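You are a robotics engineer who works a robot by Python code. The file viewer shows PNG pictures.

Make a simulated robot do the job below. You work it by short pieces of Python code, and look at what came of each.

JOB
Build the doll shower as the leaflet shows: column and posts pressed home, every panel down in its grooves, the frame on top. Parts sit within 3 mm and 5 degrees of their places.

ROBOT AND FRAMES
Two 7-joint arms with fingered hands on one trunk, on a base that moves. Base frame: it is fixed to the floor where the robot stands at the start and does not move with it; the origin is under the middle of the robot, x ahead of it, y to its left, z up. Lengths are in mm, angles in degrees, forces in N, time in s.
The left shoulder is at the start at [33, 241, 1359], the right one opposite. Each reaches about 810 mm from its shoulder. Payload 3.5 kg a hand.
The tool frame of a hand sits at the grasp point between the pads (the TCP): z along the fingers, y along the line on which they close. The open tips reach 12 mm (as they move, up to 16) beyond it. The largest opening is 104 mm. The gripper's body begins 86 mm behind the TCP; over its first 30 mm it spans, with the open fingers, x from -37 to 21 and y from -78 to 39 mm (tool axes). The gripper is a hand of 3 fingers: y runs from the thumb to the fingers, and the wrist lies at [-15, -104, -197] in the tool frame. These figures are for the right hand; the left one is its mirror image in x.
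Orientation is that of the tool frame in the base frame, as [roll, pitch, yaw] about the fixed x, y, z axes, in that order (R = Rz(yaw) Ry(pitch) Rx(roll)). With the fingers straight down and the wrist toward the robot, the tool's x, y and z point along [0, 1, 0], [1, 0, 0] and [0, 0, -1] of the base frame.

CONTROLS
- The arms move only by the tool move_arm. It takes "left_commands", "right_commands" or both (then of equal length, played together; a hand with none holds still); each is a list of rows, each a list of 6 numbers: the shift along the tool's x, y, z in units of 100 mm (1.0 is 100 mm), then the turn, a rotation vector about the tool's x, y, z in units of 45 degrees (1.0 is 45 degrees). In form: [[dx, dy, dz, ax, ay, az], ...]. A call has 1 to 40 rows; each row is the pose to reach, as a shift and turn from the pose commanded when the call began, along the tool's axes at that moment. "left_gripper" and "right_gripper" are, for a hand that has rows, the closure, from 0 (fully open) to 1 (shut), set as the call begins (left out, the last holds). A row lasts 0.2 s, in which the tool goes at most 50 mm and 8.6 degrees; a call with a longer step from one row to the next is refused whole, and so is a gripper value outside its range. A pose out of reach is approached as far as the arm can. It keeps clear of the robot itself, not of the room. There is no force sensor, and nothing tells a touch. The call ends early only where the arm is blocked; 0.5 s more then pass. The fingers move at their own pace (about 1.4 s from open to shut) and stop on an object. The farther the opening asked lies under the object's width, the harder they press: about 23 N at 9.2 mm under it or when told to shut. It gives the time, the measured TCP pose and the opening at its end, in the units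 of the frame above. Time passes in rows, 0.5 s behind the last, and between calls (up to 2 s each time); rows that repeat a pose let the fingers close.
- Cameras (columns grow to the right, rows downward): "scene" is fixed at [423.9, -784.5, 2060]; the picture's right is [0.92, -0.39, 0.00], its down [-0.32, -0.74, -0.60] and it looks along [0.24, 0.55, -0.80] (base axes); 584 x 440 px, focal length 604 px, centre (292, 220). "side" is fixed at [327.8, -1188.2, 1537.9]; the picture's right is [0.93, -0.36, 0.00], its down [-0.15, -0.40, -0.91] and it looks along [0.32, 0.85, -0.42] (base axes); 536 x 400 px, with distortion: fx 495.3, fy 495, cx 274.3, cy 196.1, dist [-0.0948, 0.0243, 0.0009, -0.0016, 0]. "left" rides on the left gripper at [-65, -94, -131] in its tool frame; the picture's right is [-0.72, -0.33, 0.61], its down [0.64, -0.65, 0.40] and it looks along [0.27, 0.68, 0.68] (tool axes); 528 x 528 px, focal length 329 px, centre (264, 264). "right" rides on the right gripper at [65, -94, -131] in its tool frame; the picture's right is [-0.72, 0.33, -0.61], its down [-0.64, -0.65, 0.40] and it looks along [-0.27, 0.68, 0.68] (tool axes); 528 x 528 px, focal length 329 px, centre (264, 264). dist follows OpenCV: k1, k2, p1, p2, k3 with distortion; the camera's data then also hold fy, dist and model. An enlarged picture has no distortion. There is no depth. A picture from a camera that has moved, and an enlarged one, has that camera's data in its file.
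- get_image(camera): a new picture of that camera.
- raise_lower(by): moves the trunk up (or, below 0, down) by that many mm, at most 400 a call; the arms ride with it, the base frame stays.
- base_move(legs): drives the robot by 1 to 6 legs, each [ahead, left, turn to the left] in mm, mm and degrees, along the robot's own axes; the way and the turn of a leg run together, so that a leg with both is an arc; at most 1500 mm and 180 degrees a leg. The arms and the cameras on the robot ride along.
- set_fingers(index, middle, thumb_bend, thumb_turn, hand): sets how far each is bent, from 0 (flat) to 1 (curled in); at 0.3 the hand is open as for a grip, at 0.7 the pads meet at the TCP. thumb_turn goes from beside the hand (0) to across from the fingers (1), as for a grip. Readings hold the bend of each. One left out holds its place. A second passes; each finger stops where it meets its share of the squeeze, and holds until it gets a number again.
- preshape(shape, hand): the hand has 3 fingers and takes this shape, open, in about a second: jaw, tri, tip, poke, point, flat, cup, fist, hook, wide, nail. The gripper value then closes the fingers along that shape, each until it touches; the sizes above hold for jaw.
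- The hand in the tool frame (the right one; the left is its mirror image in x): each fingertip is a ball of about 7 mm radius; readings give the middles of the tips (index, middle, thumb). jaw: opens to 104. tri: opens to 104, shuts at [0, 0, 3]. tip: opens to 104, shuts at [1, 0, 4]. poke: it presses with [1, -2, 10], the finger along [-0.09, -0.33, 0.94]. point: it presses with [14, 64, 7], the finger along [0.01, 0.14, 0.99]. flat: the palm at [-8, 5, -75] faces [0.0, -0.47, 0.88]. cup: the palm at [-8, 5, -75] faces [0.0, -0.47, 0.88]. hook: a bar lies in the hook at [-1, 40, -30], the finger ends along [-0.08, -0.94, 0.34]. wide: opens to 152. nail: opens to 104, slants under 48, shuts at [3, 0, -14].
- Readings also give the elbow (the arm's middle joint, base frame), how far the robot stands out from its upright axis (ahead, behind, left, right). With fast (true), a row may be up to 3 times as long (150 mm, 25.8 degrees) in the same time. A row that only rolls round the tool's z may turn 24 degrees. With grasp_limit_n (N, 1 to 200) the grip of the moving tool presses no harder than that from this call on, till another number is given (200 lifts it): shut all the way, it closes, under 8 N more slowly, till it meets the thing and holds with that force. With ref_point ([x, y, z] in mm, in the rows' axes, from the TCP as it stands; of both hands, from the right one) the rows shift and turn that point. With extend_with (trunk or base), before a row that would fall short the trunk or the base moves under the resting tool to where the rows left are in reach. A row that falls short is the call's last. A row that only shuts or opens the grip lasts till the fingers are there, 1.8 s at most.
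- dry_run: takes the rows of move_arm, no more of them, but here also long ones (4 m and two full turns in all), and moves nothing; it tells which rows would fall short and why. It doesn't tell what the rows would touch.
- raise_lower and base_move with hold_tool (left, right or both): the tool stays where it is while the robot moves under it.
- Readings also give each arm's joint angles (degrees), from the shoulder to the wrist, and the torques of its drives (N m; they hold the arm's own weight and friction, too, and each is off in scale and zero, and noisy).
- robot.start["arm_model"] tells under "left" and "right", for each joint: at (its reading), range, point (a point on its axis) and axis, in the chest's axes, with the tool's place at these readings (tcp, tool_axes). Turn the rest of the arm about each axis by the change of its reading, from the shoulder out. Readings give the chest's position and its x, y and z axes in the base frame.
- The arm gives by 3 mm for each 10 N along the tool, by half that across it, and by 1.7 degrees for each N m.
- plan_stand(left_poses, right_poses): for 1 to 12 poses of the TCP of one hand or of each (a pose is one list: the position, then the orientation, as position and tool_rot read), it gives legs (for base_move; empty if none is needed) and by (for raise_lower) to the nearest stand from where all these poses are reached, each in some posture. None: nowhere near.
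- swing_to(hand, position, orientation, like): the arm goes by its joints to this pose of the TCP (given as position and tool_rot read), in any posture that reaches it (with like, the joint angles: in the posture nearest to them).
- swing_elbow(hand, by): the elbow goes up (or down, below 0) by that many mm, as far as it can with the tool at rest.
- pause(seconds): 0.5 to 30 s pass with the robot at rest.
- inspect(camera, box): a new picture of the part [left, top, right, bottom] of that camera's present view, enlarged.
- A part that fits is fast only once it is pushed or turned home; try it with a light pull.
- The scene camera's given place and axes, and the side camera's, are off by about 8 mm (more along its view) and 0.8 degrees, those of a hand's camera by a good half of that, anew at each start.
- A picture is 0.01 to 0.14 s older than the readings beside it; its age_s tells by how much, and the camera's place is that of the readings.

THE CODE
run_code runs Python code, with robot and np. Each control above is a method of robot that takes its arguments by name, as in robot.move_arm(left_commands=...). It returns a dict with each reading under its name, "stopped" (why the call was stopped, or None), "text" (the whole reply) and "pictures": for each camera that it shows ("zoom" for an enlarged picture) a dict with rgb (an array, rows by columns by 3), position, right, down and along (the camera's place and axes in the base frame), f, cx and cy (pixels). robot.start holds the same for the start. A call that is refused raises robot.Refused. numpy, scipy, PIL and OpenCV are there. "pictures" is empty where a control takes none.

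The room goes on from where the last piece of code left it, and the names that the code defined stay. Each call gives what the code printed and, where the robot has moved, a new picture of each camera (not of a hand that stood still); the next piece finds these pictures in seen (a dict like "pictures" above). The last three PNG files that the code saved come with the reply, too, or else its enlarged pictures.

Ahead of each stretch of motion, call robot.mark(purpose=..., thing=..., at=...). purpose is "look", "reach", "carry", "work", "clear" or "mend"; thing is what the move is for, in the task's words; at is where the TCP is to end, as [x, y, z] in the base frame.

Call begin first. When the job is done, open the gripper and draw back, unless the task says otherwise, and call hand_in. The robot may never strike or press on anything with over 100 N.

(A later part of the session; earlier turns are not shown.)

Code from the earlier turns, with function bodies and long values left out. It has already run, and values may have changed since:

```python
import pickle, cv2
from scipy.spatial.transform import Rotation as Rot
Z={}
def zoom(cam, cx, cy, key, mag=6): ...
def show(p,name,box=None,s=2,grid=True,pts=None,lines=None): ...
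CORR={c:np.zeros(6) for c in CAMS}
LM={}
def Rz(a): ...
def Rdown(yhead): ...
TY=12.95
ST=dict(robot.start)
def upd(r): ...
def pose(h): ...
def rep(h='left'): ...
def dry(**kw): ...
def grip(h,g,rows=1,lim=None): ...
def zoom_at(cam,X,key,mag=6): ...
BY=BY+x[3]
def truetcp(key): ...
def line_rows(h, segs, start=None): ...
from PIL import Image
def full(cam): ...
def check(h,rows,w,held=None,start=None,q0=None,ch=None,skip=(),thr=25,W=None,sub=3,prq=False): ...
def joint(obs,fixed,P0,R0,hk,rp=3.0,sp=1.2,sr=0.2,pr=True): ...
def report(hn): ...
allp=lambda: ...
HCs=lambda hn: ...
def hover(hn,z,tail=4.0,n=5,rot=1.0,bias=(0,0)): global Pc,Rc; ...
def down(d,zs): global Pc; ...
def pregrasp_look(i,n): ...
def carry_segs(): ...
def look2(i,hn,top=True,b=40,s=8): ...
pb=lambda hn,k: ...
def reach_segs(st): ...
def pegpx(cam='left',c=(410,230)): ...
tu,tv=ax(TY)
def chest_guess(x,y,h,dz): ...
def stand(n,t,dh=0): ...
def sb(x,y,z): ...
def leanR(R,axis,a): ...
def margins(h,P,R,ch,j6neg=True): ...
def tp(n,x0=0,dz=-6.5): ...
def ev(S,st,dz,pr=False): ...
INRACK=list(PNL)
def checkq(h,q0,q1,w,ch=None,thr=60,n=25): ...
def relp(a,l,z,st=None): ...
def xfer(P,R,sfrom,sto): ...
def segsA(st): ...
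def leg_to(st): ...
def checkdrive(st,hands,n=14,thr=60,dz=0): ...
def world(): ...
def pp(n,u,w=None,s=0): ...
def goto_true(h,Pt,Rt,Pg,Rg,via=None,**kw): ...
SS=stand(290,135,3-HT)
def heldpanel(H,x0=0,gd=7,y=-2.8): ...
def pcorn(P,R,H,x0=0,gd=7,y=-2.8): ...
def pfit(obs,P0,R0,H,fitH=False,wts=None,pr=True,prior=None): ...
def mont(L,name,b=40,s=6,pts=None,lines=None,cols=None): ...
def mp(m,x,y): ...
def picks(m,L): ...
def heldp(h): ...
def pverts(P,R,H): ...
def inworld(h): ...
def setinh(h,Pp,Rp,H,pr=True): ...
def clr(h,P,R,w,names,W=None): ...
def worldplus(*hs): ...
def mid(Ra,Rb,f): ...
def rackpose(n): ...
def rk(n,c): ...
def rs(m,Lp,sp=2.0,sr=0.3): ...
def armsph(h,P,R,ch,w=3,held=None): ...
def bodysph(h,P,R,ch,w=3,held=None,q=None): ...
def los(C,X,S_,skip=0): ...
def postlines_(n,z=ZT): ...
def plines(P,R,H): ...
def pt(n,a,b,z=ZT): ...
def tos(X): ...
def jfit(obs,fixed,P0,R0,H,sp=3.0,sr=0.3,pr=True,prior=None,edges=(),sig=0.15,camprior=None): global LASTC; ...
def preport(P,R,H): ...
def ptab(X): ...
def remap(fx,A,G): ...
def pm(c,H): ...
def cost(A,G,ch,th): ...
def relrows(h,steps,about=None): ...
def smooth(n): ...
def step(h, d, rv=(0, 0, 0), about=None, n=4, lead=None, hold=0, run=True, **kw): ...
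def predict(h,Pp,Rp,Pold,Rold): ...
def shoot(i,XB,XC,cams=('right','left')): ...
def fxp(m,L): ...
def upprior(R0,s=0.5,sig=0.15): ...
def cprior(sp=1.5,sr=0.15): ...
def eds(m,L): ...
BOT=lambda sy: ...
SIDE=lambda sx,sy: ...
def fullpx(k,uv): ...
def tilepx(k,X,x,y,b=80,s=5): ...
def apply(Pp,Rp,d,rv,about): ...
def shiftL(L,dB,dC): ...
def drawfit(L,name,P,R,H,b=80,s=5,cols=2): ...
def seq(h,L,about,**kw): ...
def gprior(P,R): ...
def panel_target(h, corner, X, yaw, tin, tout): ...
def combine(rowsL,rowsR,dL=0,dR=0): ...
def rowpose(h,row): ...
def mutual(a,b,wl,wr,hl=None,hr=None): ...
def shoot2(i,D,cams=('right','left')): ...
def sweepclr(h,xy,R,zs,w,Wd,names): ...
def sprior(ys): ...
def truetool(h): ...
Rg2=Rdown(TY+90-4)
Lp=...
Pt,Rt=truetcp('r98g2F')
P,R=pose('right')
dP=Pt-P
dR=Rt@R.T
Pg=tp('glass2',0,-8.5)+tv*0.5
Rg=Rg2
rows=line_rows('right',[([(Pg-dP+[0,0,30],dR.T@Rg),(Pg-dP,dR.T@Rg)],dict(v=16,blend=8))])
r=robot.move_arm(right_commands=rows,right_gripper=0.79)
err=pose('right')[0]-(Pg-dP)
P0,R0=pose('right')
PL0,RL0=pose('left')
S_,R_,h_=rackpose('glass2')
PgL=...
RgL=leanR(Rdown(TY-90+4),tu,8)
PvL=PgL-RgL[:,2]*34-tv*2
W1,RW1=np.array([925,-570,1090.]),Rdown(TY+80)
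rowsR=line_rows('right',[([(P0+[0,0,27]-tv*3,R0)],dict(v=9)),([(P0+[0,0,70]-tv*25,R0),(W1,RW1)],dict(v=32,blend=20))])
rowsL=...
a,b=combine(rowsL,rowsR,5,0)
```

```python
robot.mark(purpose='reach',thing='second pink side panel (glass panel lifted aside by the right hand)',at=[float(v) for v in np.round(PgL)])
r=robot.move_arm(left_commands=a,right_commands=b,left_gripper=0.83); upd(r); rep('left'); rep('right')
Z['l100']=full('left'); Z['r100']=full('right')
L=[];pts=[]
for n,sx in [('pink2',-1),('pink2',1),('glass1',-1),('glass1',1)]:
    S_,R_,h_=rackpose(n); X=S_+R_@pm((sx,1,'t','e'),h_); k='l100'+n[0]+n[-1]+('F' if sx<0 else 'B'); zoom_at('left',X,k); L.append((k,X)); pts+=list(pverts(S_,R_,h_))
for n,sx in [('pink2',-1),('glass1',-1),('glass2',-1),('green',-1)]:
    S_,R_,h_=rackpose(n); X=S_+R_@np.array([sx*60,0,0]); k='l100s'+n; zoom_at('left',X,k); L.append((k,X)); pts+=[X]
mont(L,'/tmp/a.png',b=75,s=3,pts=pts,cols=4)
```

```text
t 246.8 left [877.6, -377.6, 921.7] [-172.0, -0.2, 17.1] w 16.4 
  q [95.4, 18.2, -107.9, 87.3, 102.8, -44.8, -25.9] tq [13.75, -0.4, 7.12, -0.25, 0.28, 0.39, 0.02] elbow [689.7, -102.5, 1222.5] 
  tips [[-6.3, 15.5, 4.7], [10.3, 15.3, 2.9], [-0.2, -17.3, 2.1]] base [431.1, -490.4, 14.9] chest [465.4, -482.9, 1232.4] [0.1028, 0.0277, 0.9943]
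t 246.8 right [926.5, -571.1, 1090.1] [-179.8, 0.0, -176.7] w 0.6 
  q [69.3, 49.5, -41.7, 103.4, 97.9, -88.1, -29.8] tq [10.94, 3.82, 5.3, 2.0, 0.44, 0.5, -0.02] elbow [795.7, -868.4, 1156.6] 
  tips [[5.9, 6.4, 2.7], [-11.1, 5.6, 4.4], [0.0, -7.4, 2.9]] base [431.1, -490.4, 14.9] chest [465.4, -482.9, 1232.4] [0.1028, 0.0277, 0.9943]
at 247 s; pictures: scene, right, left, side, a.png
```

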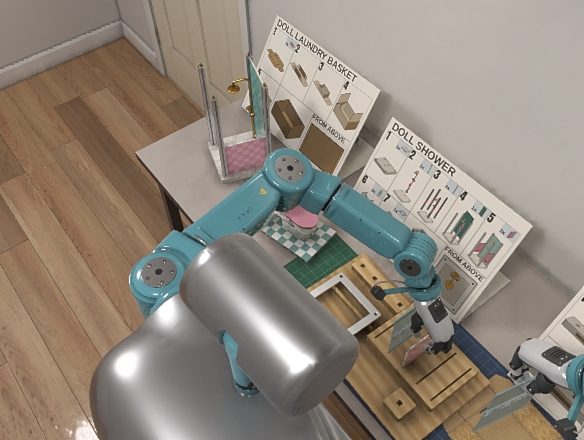

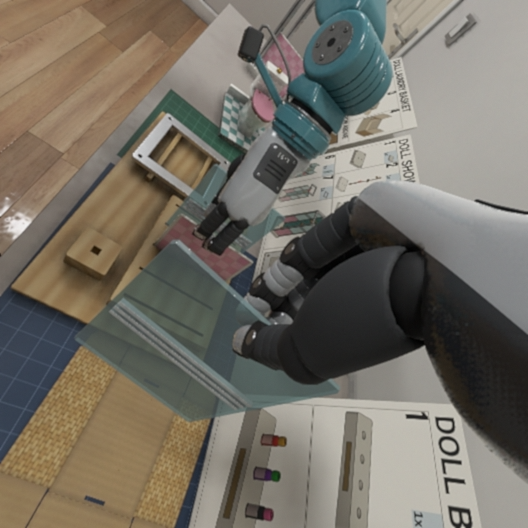

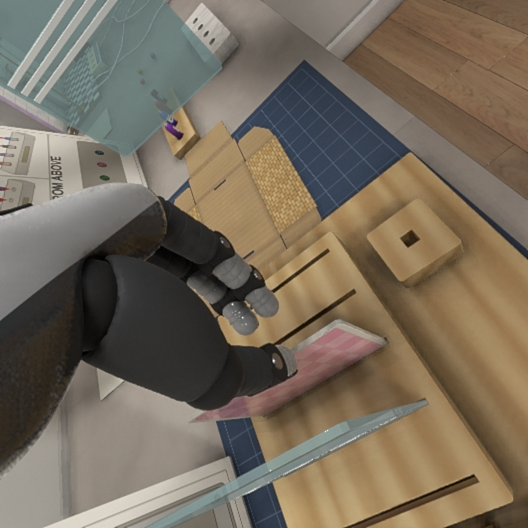

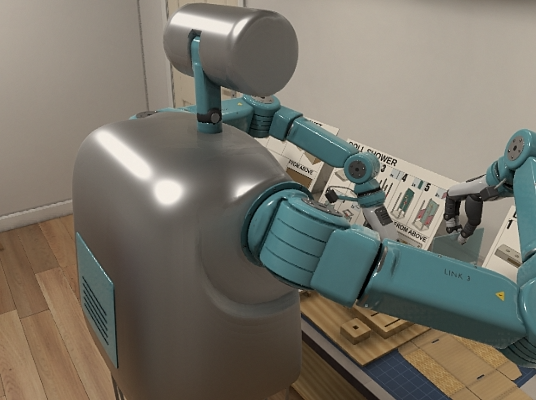

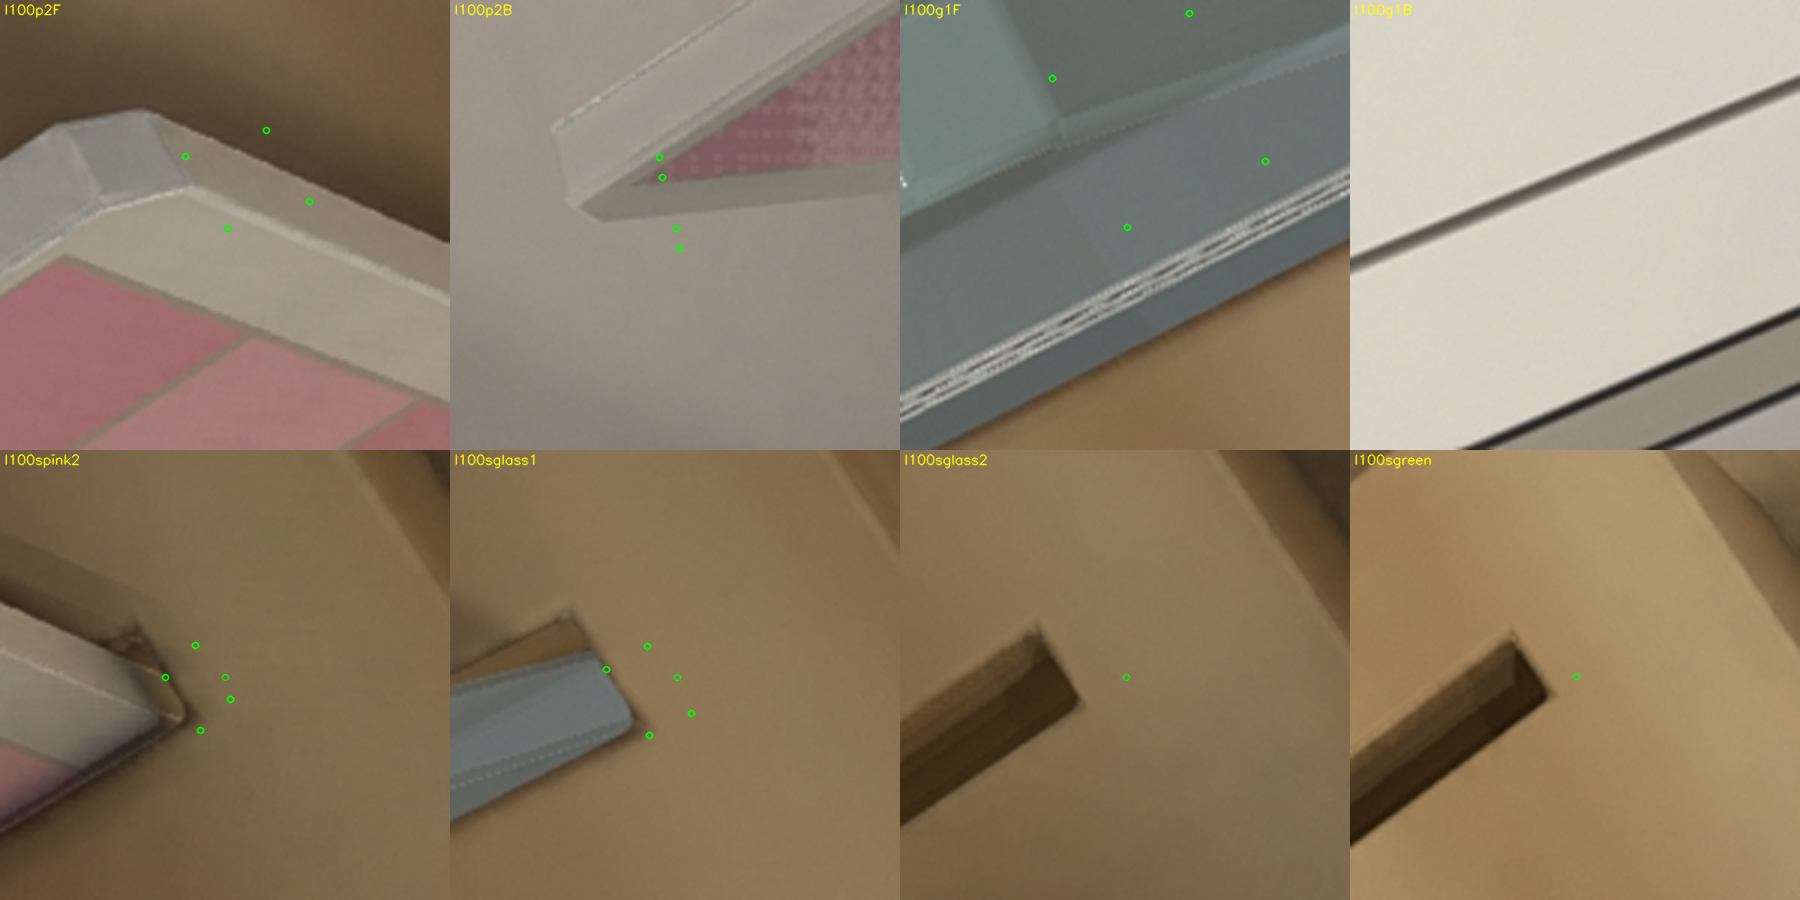

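```python
def slot(n): S_,R_,h_=rackpose(n); return S_-tu*60.6
Lp=[(rk('pink2',(-1,1,'t','e')),102,205),(rk('pink2',(-1,1,'t','s')),191,187),(rk('pink2',(-1,-1,'t','e')),57,125),(rk('pink2',(-1,-1,'t','s')),147,109),
(rk('pink2',(1,1,'t','e')),564,200),(rk('pink2',(1,1,'t','s')),603,222),(rk('pink2',(1,-1,'t','e')),551,127),(rk('glass1',(-1,1,'t','s')),1063,145),
(slot('pink2'),162,672),(slot('glass1'),603,670),(slot('glass2'),1060,668),(slot('green'),1531,664)]
obs=rs('a',Lp)
Pt,Rt=truetcp('l100p2F'); P,R=pose('left'); dP=Pt-P; dR=Rt@R.T; print(dP,np.degrees(Rot.from_matrix(dR).as_rotvec()))
PgL=tp('pink2',-28,-9)-tv*1.5
print(clr('left',PgL,RgL,17,['glass1','pink2']),PgL-dP-P)
```

```text
resect [ 3.76  0.84 -0.12  0.06 -0.17 -0.25] [ 0.22  0.19  0.04 -0.06  0.34  0.43  0.12  0.14  0.43  0.09 -0.97  0.01  0.3   0.18 -0.3  -0.39 -0.15 -0.25 -0.18 -0.06  0.44 -0.18 -0.16 -0.04]
[-2.21  1.96 -0.54] [-0.38 -0.2   0.14]
{'glass1': (6.7, 'thumb'), 'pink2': (4.9, 'finger')} [ -0.39   6.71 -31.82]
at 247 s; pictures: none, as the robot has not moved
```

```python
Pcmd=PgL-dP; Rcmd=dR.T@RgL
rows=line_rows('left',[([(Pcmd,Rcmd)],dict(v=12))])
robot.mark(purpose='reach',thing='second pink side panel',at=[float(v) for v in np.round(PgL)])
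r=robot.move_arm(left_commands=rows); upd(r); err=pose('left')[0]-Pcmd; print(err)
Z['l101']=full('left')
if np.linalg.norm(err)<3.2: grip('left',1.0,lim=10)
rep('left'); show(Z['l101'],'/tmp/a.png',s=2)
```

```text
[-1.81  1.79  0.82]
t 249.4 left [875.4, -369.4, 891.2] [-171.7, -0.7, 16.9] w 0.0 
  q [91.9, 18.2, -109.0, 85.4, 100.4, -42.8, -27.4] tq [13.68, 0.26, 6.46, -0.18, 0.2, 0.46, 0.01] elbow [686.9, -102.1, 1202.9] 
  tips [[-6.2, 5.5, 3.9], [10.9, 7.9, 5.0], [0.5, -7.1, 4.6]] base [431.1, -490.4, 14.9] chest [465.2, -483.0, 1232.4] [0.1027, 0.0276, 0.9943]
at 249 s; pictures: scene, left, side, a.png
```

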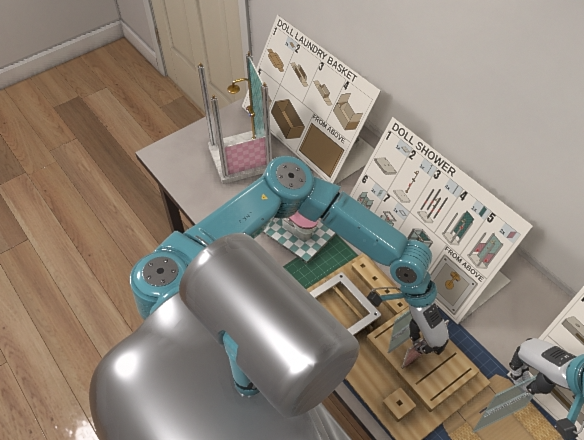

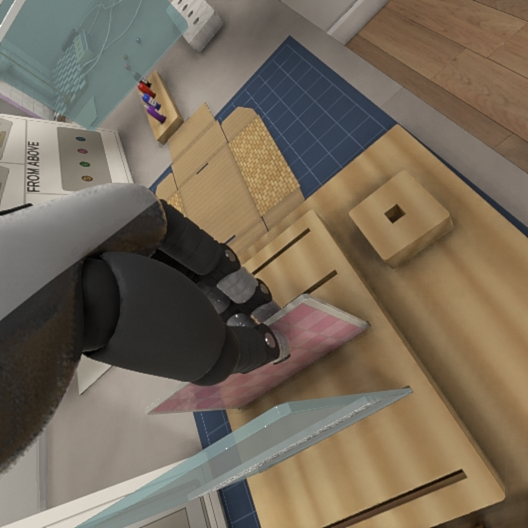

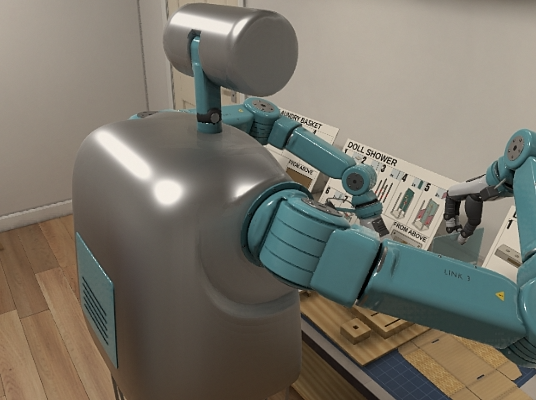

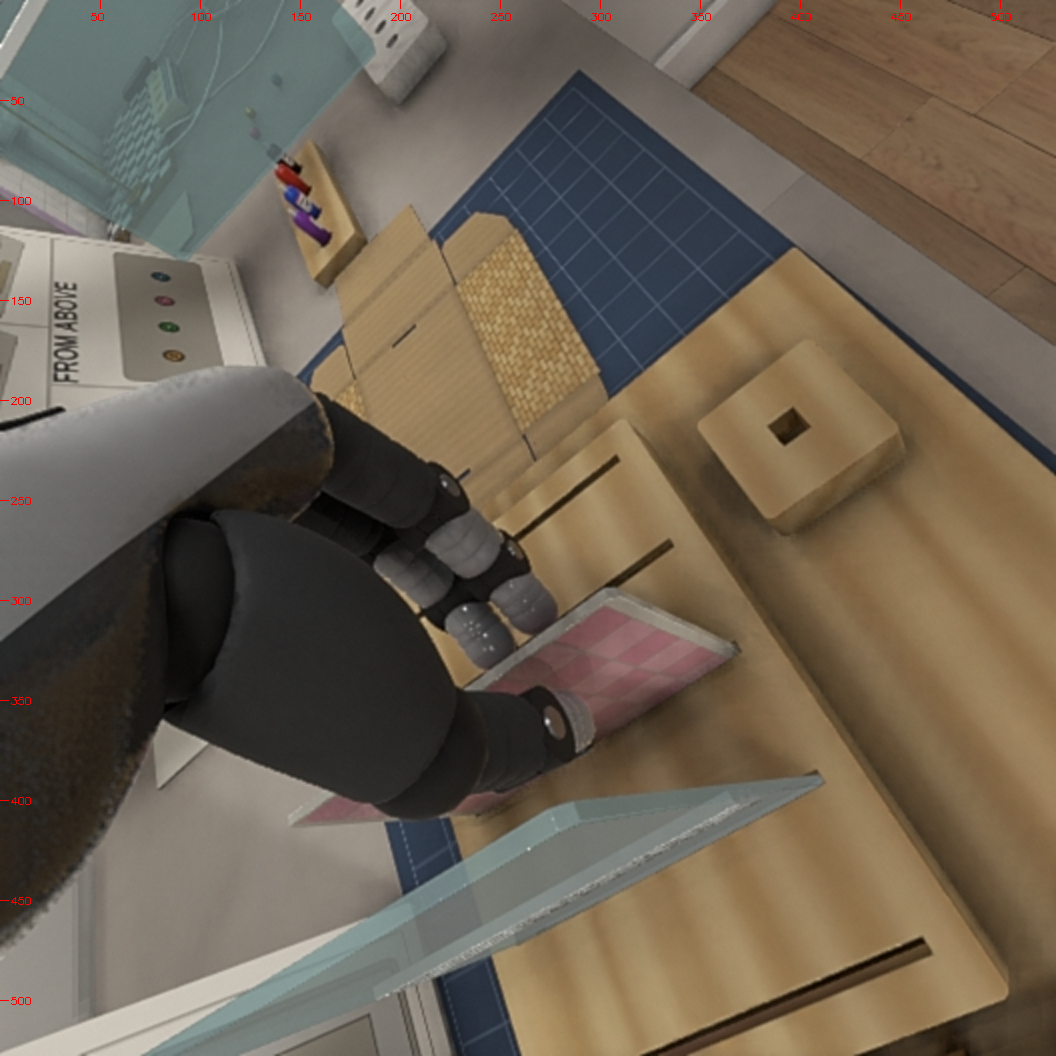

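```python
import inspect as _i
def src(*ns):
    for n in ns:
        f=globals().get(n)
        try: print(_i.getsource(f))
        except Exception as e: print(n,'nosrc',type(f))
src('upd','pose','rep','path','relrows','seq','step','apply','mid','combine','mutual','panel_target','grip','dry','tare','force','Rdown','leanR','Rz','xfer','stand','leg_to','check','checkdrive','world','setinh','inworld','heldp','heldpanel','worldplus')
```

```text
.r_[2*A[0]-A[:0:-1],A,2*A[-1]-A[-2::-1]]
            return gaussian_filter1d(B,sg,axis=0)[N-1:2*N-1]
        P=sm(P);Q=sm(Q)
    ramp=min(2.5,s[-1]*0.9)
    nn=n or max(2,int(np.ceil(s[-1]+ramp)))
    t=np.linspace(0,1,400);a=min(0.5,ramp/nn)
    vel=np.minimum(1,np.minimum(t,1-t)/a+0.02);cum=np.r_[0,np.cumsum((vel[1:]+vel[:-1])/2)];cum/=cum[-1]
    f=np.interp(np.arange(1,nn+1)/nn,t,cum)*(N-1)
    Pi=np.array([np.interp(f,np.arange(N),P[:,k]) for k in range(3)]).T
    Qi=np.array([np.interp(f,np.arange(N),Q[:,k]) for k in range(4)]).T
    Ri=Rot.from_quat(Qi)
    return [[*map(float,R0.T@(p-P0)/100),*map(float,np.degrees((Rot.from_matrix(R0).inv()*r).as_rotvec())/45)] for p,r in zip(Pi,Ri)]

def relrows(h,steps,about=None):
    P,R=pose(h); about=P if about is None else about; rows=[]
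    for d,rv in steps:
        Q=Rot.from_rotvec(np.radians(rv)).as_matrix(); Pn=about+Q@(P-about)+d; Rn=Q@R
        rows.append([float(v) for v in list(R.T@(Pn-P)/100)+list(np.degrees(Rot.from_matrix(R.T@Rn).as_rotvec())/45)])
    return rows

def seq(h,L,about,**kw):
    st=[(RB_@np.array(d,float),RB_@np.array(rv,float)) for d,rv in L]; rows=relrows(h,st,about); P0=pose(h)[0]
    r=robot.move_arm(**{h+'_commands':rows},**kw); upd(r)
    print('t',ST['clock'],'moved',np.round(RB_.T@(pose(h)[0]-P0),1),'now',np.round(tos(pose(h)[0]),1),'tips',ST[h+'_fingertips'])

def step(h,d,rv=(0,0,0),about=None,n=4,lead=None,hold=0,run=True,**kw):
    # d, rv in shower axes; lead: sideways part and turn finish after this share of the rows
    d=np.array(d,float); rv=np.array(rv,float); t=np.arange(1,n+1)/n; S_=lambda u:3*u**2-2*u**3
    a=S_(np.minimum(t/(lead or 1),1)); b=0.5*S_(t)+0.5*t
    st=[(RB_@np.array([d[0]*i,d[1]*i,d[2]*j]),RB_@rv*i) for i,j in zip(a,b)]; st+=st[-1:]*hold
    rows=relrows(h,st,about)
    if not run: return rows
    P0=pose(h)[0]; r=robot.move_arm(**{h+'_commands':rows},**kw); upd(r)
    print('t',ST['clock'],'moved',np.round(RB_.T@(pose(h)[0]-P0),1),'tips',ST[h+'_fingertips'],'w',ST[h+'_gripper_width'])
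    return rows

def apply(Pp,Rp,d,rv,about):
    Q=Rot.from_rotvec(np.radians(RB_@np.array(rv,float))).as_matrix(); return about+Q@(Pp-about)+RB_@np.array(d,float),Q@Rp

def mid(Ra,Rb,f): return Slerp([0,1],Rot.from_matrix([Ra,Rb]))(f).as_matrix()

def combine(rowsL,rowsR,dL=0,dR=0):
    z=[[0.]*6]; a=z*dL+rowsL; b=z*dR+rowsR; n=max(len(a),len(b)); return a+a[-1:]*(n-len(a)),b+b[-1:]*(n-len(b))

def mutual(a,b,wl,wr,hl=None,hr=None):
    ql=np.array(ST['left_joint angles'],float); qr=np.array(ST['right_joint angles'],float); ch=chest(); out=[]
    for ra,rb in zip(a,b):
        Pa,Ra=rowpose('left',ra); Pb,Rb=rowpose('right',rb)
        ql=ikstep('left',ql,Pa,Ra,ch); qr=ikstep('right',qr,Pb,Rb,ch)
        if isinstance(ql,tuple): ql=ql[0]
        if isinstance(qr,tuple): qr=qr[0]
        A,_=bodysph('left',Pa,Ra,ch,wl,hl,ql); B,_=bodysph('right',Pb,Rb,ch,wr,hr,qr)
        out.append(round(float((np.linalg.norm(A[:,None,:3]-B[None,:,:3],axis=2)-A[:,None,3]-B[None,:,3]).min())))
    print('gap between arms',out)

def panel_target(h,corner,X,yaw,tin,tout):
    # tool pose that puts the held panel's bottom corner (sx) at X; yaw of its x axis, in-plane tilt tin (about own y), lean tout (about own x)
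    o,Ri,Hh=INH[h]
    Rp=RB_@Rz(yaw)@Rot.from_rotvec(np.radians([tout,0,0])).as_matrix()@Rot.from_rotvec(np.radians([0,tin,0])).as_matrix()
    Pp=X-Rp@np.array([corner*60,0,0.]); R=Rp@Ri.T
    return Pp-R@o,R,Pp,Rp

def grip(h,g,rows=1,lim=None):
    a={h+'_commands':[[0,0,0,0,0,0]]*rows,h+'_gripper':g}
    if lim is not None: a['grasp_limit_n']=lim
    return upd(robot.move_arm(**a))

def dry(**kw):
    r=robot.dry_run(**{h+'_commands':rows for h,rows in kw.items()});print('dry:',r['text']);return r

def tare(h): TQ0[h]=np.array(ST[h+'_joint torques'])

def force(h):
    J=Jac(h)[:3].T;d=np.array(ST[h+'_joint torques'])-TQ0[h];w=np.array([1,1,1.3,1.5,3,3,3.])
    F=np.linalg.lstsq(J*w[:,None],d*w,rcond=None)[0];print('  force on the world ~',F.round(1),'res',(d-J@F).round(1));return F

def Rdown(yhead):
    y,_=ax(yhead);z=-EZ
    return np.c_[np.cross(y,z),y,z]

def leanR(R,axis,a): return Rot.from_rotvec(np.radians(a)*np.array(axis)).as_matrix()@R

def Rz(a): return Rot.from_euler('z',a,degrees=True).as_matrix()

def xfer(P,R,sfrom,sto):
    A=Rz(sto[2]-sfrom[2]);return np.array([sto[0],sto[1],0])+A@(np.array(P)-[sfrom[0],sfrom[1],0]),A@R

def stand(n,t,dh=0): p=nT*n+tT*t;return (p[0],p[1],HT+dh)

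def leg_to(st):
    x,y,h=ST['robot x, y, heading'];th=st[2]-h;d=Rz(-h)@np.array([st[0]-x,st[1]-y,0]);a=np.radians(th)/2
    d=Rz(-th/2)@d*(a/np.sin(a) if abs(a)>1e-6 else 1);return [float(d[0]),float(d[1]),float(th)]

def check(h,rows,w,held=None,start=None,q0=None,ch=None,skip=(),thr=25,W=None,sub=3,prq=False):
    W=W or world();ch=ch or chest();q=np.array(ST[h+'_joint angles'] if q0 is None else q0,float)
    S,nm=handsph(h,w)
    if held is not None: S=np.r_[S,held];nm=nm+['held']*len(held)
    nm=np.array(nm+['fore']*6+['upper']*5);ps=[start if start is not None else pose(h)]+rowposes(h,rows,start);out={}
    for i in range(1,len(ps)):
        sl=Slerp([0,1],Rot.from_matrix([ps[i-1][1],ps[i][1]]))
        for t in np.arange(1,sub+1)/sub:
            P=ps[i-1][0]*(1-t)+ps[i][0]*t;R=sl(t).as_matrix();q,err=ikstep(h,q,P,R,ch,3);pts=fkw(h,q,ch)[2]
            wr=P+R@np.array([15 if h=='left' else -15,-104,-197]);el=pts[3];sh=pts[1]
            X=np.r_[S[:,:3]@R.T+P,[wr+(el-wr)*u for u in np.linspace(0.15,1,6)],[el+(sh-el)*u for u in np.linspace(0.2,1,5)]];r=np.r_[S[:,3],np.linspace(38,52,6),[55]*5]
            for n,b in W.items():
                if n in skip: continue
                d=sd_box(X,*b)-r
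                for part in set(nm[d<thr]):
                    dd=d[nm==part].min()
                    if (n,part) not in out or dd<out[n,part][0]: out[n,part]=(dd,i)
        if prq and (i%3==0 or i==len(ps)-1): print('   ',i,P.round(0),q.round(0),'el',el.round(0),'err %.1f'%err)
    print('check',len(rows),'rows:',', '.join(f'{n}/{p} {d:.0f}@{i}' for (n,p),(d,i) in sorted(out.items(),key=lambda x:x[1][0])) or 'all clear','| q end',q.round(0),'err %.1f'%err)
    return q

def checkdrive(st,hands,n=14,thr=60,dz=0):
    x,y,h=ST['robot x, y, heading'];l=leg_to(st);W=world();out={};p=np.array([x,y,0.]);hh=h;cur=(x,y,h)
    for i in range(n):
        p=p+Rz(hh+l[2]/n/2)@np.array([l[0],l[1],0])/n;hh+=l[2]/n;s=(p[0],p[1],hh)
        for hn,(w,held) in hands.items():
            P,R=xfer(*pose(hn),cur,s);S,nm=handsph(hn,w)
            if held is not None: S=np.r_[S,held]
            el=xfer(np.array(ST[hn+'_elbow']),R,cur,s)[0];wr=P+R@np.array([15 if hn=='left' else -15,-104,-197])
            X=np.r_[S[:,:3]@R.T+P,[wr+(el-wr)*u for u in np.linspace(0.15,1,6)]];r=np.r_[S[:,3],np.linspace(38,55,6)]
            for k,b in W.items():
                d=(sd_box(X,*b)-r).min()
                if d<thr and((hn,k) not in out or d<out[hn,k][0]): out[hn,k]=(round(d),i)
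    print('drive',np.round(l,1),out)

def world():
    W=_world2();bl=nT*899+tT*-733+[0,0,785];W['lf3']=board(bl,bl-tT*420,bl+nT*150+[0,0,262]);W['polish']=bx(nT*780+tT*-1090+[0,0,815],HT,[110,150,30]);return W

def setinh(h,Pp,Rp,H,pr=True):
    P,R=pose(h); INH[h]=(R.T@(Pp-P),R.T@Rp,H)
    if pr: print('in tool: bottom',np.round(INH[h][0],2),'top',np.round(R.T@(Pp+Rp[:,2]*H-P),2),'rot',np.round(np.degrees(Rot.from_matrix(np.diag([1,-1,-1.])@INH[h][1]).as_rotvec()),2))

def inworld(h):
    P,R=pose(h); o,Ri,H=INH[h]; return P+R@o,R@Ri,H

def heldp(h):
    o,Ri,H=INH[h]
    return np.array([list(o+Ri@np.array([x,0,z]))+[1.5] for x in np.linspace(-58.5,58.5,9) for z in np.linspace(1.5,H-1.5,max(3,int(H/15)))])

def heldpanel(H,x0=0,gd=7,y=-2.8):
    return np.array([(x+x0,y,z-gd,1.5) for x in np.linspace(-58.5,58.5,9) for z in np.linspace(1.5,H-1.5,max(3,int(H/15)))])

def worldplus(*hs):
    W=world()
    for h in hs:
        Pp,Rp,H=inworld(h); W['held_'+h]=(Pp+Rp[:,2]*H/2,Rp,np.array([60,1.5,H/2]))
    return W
at 249 s; pictures: none, as the robot has not moved
```

```python
rep('left');rep('right')
a=show(full('left'),None,s=1.5,grid=False) if False else None
L_=full('left');R__=full('right');S_=full('scene');D_=full('side')
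Image.fromarray(np.hstack([cv2.resize(L_['rgb'],None,fx=1.5,fy=1.5),cv2.resize(R__['rgb'],None,fx=1.5,fy=1.5)])).save('/tmp/a.png')
Image.fromarray(np.hstack([cv2.resize(S_['rgb'],(876,660)),cv2.resize(D_['rgb'],(884,660))])).save('/tmp/b.png')
```

```text
t 249.4 left [875.4, -369.4, 891.2] [-171.7, -0.7, 16.9] w 0.0 
  q [91.9, 18.2, -109.0, 85.4, 100.4, -42.8, -27.4] tq [13.68, 0.26, 6.46, -0.18, 0.2, 0.46, 0.01] elbow [686.9, -102.1, 1202.9] 
  tips [[-6.2, 5.5, 3.9], [10.9, 7.9, 5.0], [0.5, -7.1, 4.6]] base [431.1, -490.4, 14.9] chest [465.2, -483.0, 1232.4] [0.1027, 0.0276, 0.9943]
t 249.4 right [926.4, -571.1, 1090.2] [-179.8, 0.0, -176.7] w 0.6 
  q [69.3, 49.5, -41.7, 103.4, 97.9, -88.1, -29.8] tq [10.91, 3.62, 5.51, 1.97, 0.43, 0.52, -0.03] elbow [795.7, -868.4, 1156.6] 
  tips [[5.9, 6.4, 2.7], [-11.1, 5.6, 4.4], [0.0, -7.4, 2.9]] base [431.1, -490.4, 14.9] chest [465.2, -483.0, 1232.4] [0.1027, 0.0276, 0.9943]
at 249 s; pictures: a.png, b.png
```

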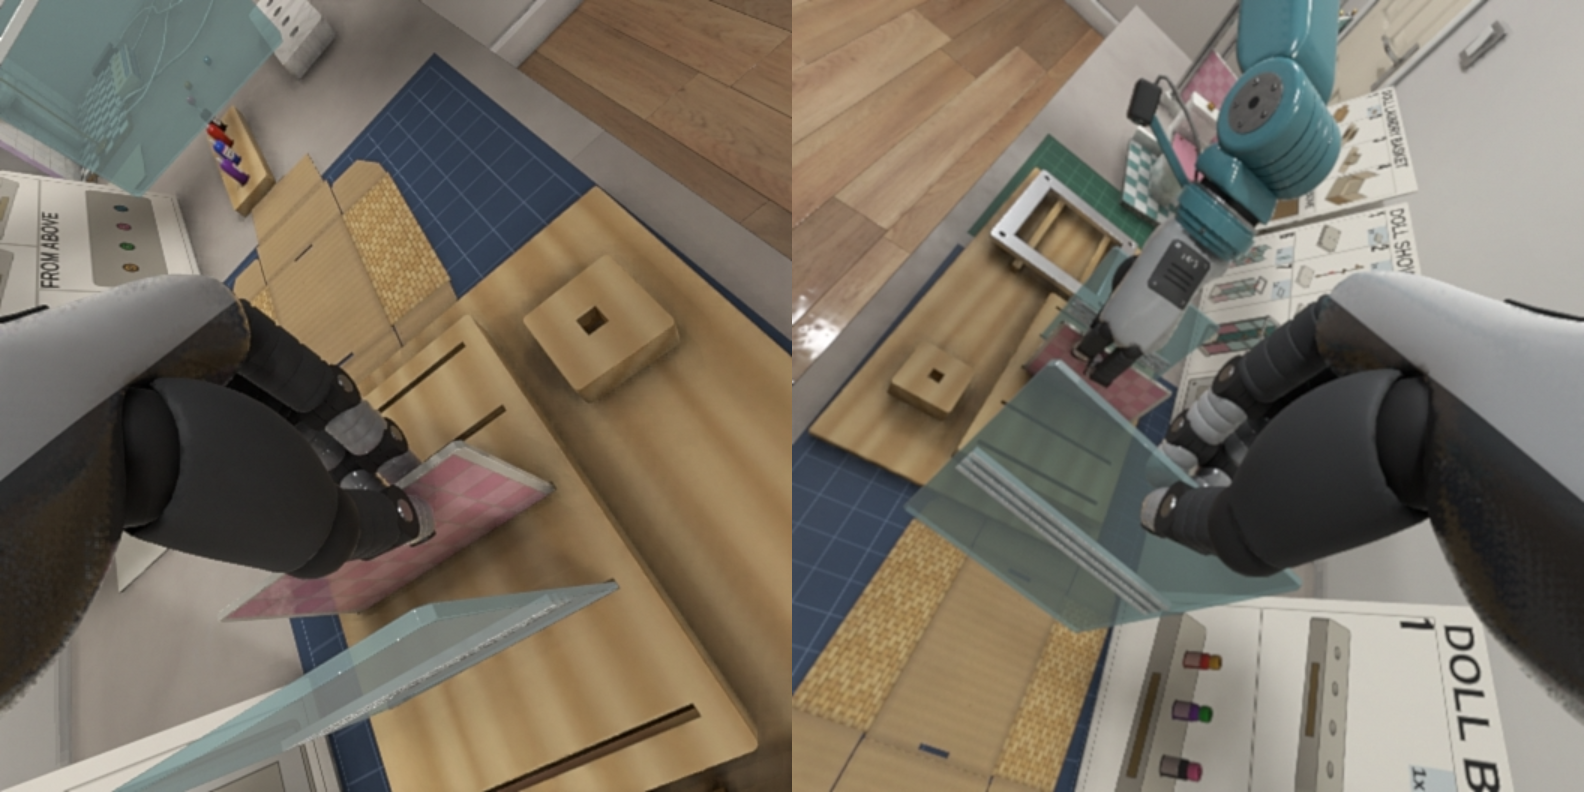

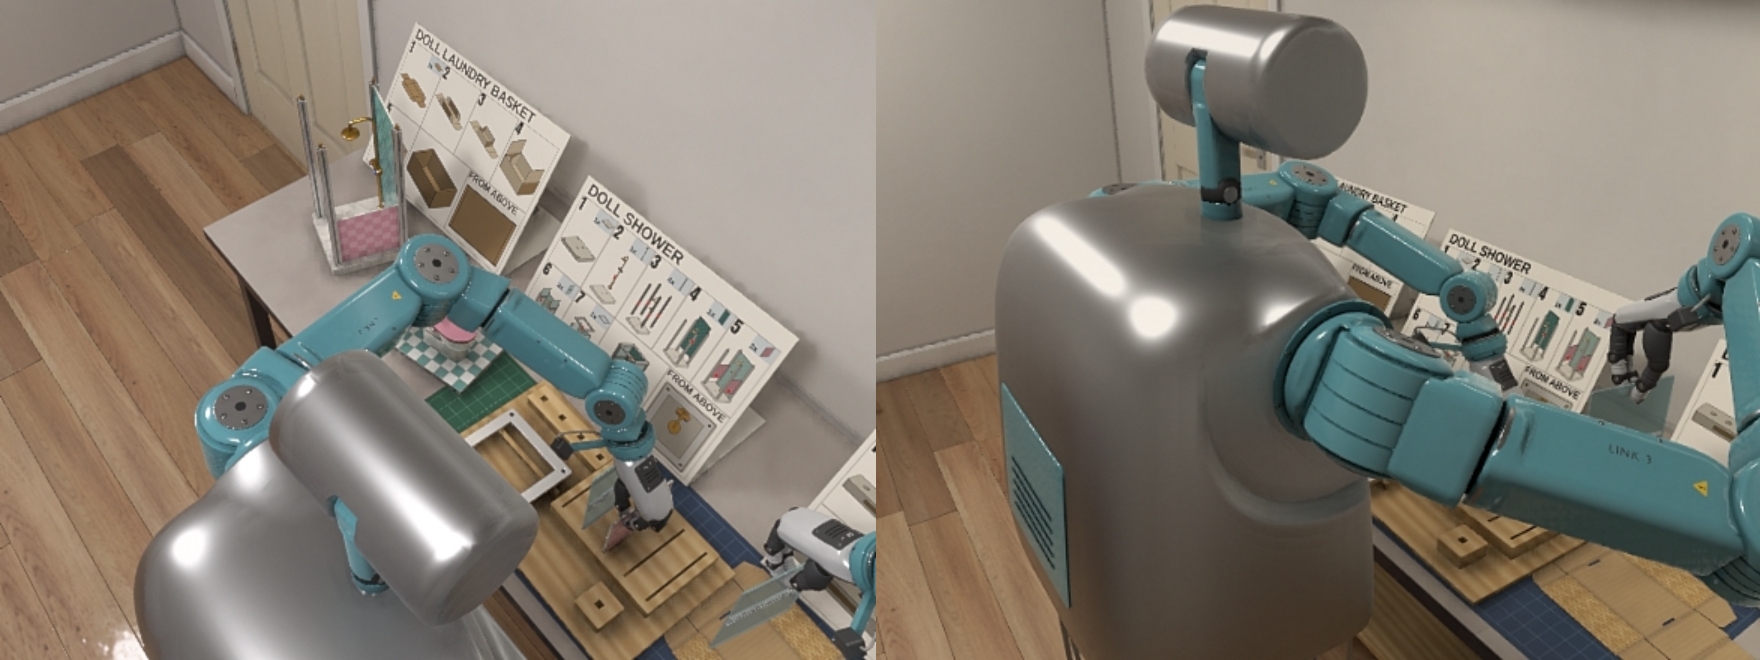

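```python
S_,R_,h_=rackpose('pink2'); off=np.array([-2.2,2,-0.5])
setinh('left',S_-R_[:,2]*(109.2-h_)-off,R_,109.2)
INRACK.remove('pink2') if 'pink2' in INRACK else None
cur=tuple(ST['robot x, y, heading'])
PL0,RL0=pose('left'); PR0,RR0=pose('right')
PcL,RcL=xfer(sb(-28,70,430),Rdown(BY-90+4),SS,cur)
PcR,RcR=xfer(sb(-60,-165,375),Rdown(BY+55),SS,cur)
print(PcL,PcR,R_[:,2])
up=R_[:,2]
w1=PL0+up*27
w2=w1+np.array([0,0,60])-tv*12
w3=w2+np.array([0,0,115])-tv*2
rowsL=line_rows('left',[([(w1,RL0)],dict(v=9)),([(w2,mid(RL0,RcL,0.3)),(w3,mid(RL0,RcL,0.7)),(PcL,RcL)],dict(v=38,blend=22))])
rowsR=line_rows('right',[([(PR0+[0,0,60]+0.25*(PcR-PR0)*[1,1,0],mid(RR0,RcR,0.25)),(PcR,RcR)],dict(v=36,blend=25))])
print(len(rowsL),len(rowsR))
check('left',rowsL,2,heldp('left'),thr=30,prq=True); check('right',rowsR,2,heldp('right'),thr=40,prq=True)
a,b=combine(rowsL,rowsR,0,11); mutual(a,b,2,2,heldp('left'),heldp('right')); dry(left=a,right=b)
```

```text
in tool: bottom [ 27.97  18.65 100.26] top [29.41  1.34 -7.55] rot [-9.15  0.44 -3.99]
[ 846.92 -151.75 1230.35] [ 849.04 -388.91 1175.35] [-0.    0.01  1.  ]
20 9
    3 [ 875. -369.  905.] [  94.   19. -108.   87.  101.  -44.  -27.] el [ 686. -100. 1208.] err 0.0
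    6 [ 876. -371.  926.] [  96.   20. -107.   88.  102.  -45.  -26.] el [ 685.  -97. 1219.] err 0.0
    9 [ 878. -381. 1016.] [ 102.   21. -100.   90.  110.  -52.  -28.] el [ 680.  -89. 1257.] err 0.0
    12 [ 875. -357. 1108.] [109.  26. -93.  90. 119. -62. -32.] el [ 661.  -70. 1291.] err 0.0
    15 [ 863. -267. 1162.] [112.  37. -89.  87. 126. -74. -42.] el [ 619.  -27. 1301.] err 0.0
    18 [ 850. -177. 1215.] [116.  43. -86.  77. 131. -88. -52.] el [ 590.   -7. 1312.] err 0.0
    20 [ 847. -152. 1230.] [117.  44. -86.  72. 131. -93. -55.] el [ 586.   -6. 1317.] err 0.0
check 20 rows: tray/held -13@2, table/held 5@1, glass1/thumb 10@1, glass1/egg 10@1 | q end [117.  44. -86.  72. 131. -93. -55.] err 0.0
    3 [ 910. -533. 1136.] [ 77.  44. -43. 106.  95. -90. -14.] el [ 814. -842. 1175.] err 0.0
    6 [ 873. -445. 1165.] [ 86.  32. -50. 112.  82. -90.  17.] el [ 841. -777. 1200.] err 0.0
    9 [ 849. -389. 1175.] [ 91.  22. -55. 111.  74. -93.  34.] el [ 850. -721. 1220.] err 0.0
check 9 rows: all clear | q end [ 91.  22. -55. 111.  74. -93.  34.] err 0.0
gap between arms [152, 152, 151, 151, 151, 150, 140, 122, 109, 106, 109, 126, 143, 152, 156, 156, 153, 152, 152, 152]
dry: every row is in reach
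left fingertips at the last pose, as now bent (base frame): [[844.0, -161.0, 1227.0], [860.0, -158.0, 1226.0], [847.0, -146.0, 1227.0]]
right fingertips at the last pose, as now bent (base frame): [[845.0, -380.0, 1173.0], [860.0, -388.0, 1172.0], [845.0, -394.0, 1173.0]]
at 249 s; pictures: scene, side
```

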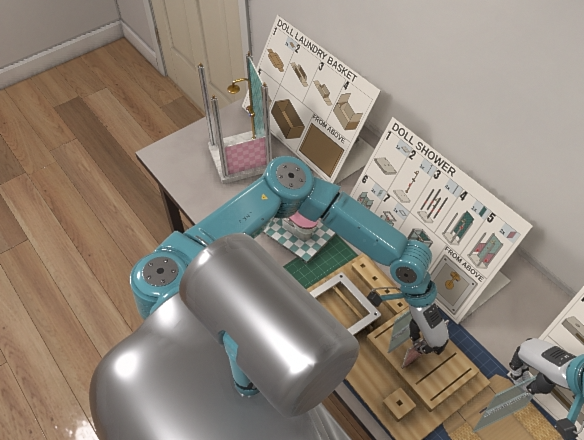

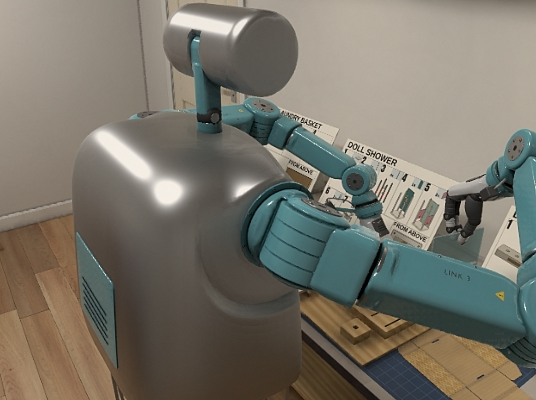

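```python
robot.mark(purpose='carry',thing='pink panel (left side)',at=[float(v) for v in PcL])
r=upd(robot.move_arm(left_commands=a,right_commands=b)); rep('left'); rep('right')
```

```text
t 253.9 left [848.5, -151.8, 1231.2] [-179.7, 0.2, 12.4] w 0.0 
  q [116.8, 43.6, -85.3, 71.7, 130.9, -93.0, -54.7] tq [12.95, -2.16, 6.01, -0.47, 0.63, 0.4, 0.11] elbow [586.3, -8.8, 1317.7] 
  tips [[-5.5, 6.9, 3.8], [11.0, 7.6, 4.3], [-0.1, -5.9, 3.3]] base [431.1, -490.4, 14.9] chest [465.0, -483.0, 1232.1] [0.1026, 0.0277, 0.9943]
t 253.9 right [848.2, -387.1, 1176.5] [179.8, 0.1, 153.3] w 0.0 
  q [91.2, 21.9, -55.6, 111.6, 74.2, -92.4, 35.0] tq [11.42, 1.5, 5.71, 0.95, -0.25, 0.65, -0.05] elbow [849.2, -723.0, 1223.0] 
  tips [[5.9, 6.4, 2.7], [-12.1, 5.0, 3.9], [0.0, -7.4, 2.9]] base [431.1, -490.4, 14.9] chest [465.0, -483.0, 1232.1] [0.1026, 0.0277, 0.9943]
at 254 s; pictures: scene, right, left, side
```

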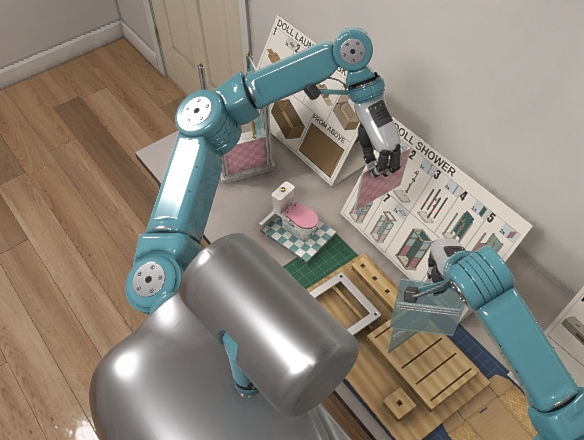

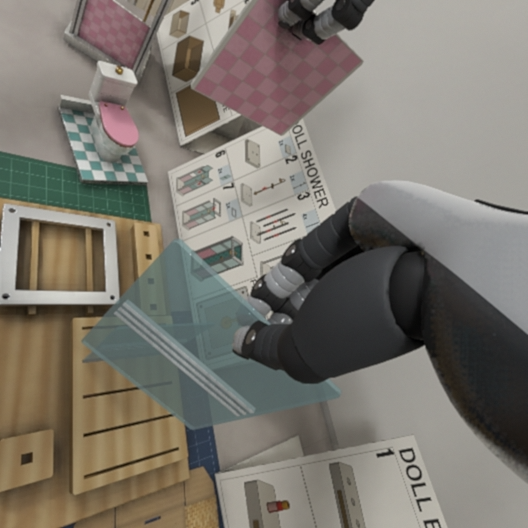

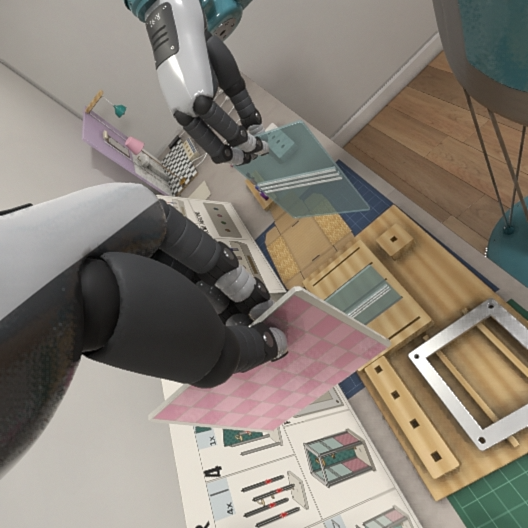

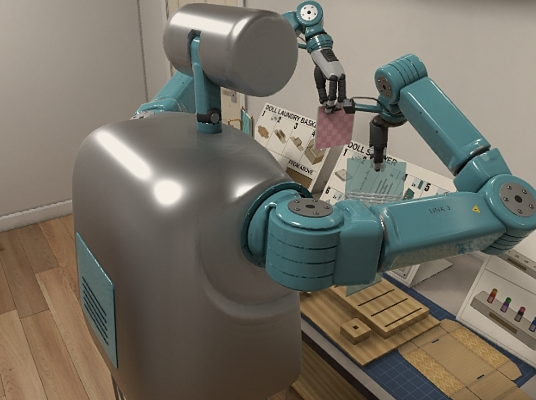

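```python
L=[]
for n,uv in dict(tf=(296,291),bf=(389,345),bb=(276,429),tb=(151,418)).items():
    k='l102'+n; p=zoom('left',*uv,k); 
    f0=328.9; c=((uv[0]-264)*p['f']/f0+p['cx'],(uv[1]-264)*p['f']/f0+p['cy']); L.append((k,c))
for n,uv in dict(tf=(179,240),bf=(82,338),bb=(192,428),tb=(339,394)).items():
    k='r102'+n; p=zoom('right',*uv,k); 
    f0=328.9; c=((uv[0]-264)*p['f']/f0+p['cx'],(uv[1]-264)*p['f']/f0+p['cy']); L.append((k,c))
mont(L,'/tmp/a.png',b=65,s=3,cols=4)
```

```text
at 254 s; pictures: a.png
```

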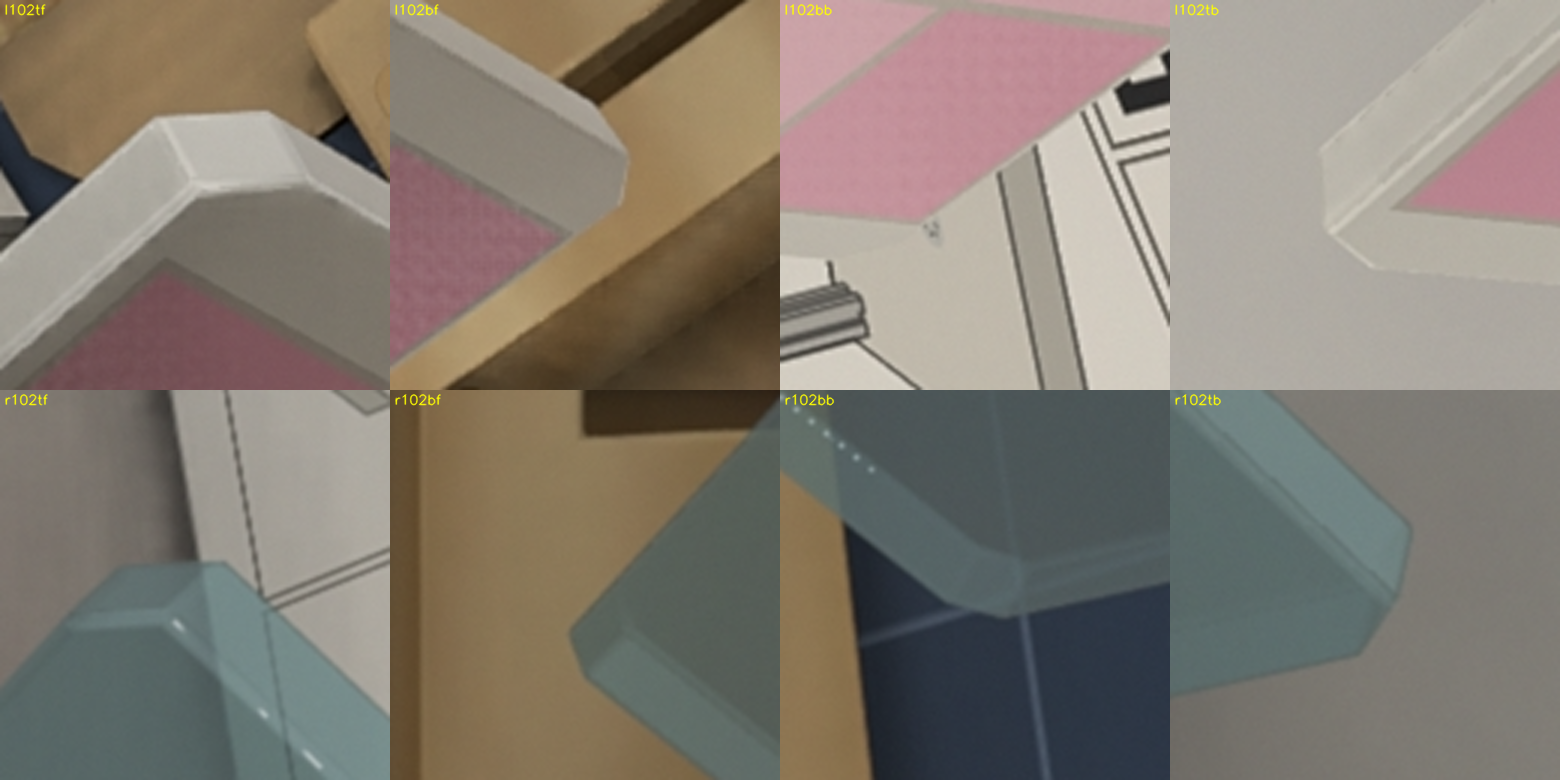

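```python
oL=picks('a',[((-1,-1,'t','e'),158,119),((-1,-1,'t','s'),268,112),((-1,1,'t','e'),196,190),((-1,1,'t','s'),306,182),((-1,1,'b','s'),629,160),((-1,1,'b','e'),622,203),((-1,-1,'b','s'),596,103),((1,1,'b','e'),895,243),((1,1,'b','s'),850,258),((1,-1,'t','e'),1320,152),((1,1,'t','e'),1328,230),((1,1,'t','s'),1374,267)])
oR=picks('a',[((1,-1,'t','e'),222,563),((1,-1,'t','s'),120,568),((1,1,'t','e'),172,620),((1,1,'t','s'),68,626),((1,1,'b','s'),570,634),((1,1,'b','e'),586,678),((-1,1,'b','e'),945,600),((-1,1,'b','s'),1000,618),((-1,-1,'t','e'),1412,528),((-1,1,'t','e'),1396,600),((-1,1,'t','s'),1360,653)])
P_,R_,H_=pfit(oL,*inworld('left'),fitH=True); P_,R_,H_=pfit(oL,*inworld('left')); setinh('left',P_,R_,109.2)
P_,R_,H_=pfit(oR,*inworld('right'),fitH=True); P_,R_,H_=pfit(oR,*inworld('right')); setinh('right',P_,R_,H_)
checkdrive(SS,{'left':(2,heldp('left')),'right':(2,heldp('right'))},n=28,thr=70)
print(CORR)
```

```text
res [[0.14, 0.23], [-0.13, -0.17], [0.08, 0.09], [-0.16, -0.3], [0.29, -0.03], [-0.32, -0.02], [0.09, 0.16], [0.37, -0.18], [-0.43, 0.09], [0.44, 0.11], [0.34, -0.01], [-0.7, 0.01]] H 110.3
res [[0.08, 0.27], [-0.18, -0.13], [0.01, 0.13], [-0.22, -0.26], [0.41, -0.13], [-0.19, -0.11], [0.22, 0.05], [0.1, -0.09], [-0.7, 0.18], [0.56, 0.1], [0.45, -0.02], [-0.57, -0.0]] H 109.2
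in tool: bottom [ 25.57  -1.59 101.34] top [30.18  1.77 -7.71] rot [1.77 2.42 0.03]
res [[-0.08, 0.34], [0.18, -0.25], [-0.14, 0.16], [0.16, -0.47], [-0.27, 0.13], [0.2, 0.02], [0.17, -0.11], [-0.07, -0.0], [-0.36, 0.08], [-0.35, 0.05], [0.56, 0.03]] H 168.3
res [[-0.04, 0.38], [0.22, -0.21], [-0.09, 0.2], [0.2, -0.43], [-0.43, -0.04], [0.02, -0.14], [0.4, 0.02], [0.18, 0.12], [-0.46, 0.06], [-0.44, 0.03], [0.47, 0.01]] H 167.0
in tool: bottom [ -0.9   -8.58 157.68] top [-1.16 -1.34 -9.16] rot [ 2.49  0.02 -4.9 ]
drive [-75.8 718.  -11.9] {('right', 'glass1'): (63, 3), ('left', 'postC'): (47, 20), ('left', 'pegC'): (36, 20), ('left', 'postD'): (56, 21), ('left', 'pegD'): (48, 21), ('left', 'green'): (49, 25), ('left', 'neck'): (62, 23), ('left', 'rod'): (68, 23), ('left', 'postB'): (47, 26), ('left', 'pegB'): (35, 26), ('left', 'postA'): (52, 27), ('left', 'pegA'): (40, 27), ('right', 'postD'): (69, 27)}
{'scene': array([ 1.73, -0.74, -1.24,  0.62, -0.7 ,  0.34]), 'side': array([-2.27, -4.46, -5.01, -0.2 , -0.29, -0.39]), 'left': array([ 1.26, -2.75,  3.59, -0.32,  0.17,  0.08]), 'right': array([ 2.47,  0.7 , -1.07,  0.  , -0.19,  0.27]), 'fit': array([0., 0., 0., 0., 0., 0.])}
at 254 s; pictures: none, as the robot has not moved
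```

```python
robot.mark(purpose='carry',thing='pink panel (left side)',at=[float(v) for v in sb(-28,70,430)])
r=upd(robot.base_move(legs=[leg_to(SS)])); rep('left'); rep('right')
print(np.round(tos(pose('left')[0]),1),np.round(tos(pose('right')[0]),1))
```

```text
t 257.7 left [717.1, 454.5, 1230.4] [-180.0, -0.2, 0.6] w 0.0 
  q [116.7, 43.9, -85.1, 72.2, 130.9, -92.6, -54.7] tq [13.05, -2.36, 6.27, -0.51, 0.76, 0.37, 0.05] elbow [494.7, 650.1, 1318.2] 
  tips [[-5.5, 6.9, 3.8], [12.8, 6.8, 4.0], [-0.1, -5.9, 3.3]] base [236.1, 203.7, 3.5] chest [275.4, 209.0, 1233.0] [0.1061, 0.0074, 0.9943]
t 257.7 right [669.3, 224.3, 1177.1] [179.8, 0.1, 141.6] w 0.4 
  q [91.2, 22.0, -55.5, 111.6, 74.3, -92.4, 34.9] tq [11.73, 1.19, 5.32, 0.55, -0.34, 0.57, -0.02] elbow [603.8, -105.6, 1224.5] 
  tips [[5.3, 6.2, 3.3], [-10.6, 6.1, 3.6], [-0.1, -8.0, 2.5]] base [236.1, 203.7, 3.5] chest [275.4, 209.0, 1233.0] [0.1061, 0.0074, 0.9943]
[-32.7  72.8 430. ] [ -65.8 -160.   376.7]
at 258 s; pictures: scene, right, left, side
```

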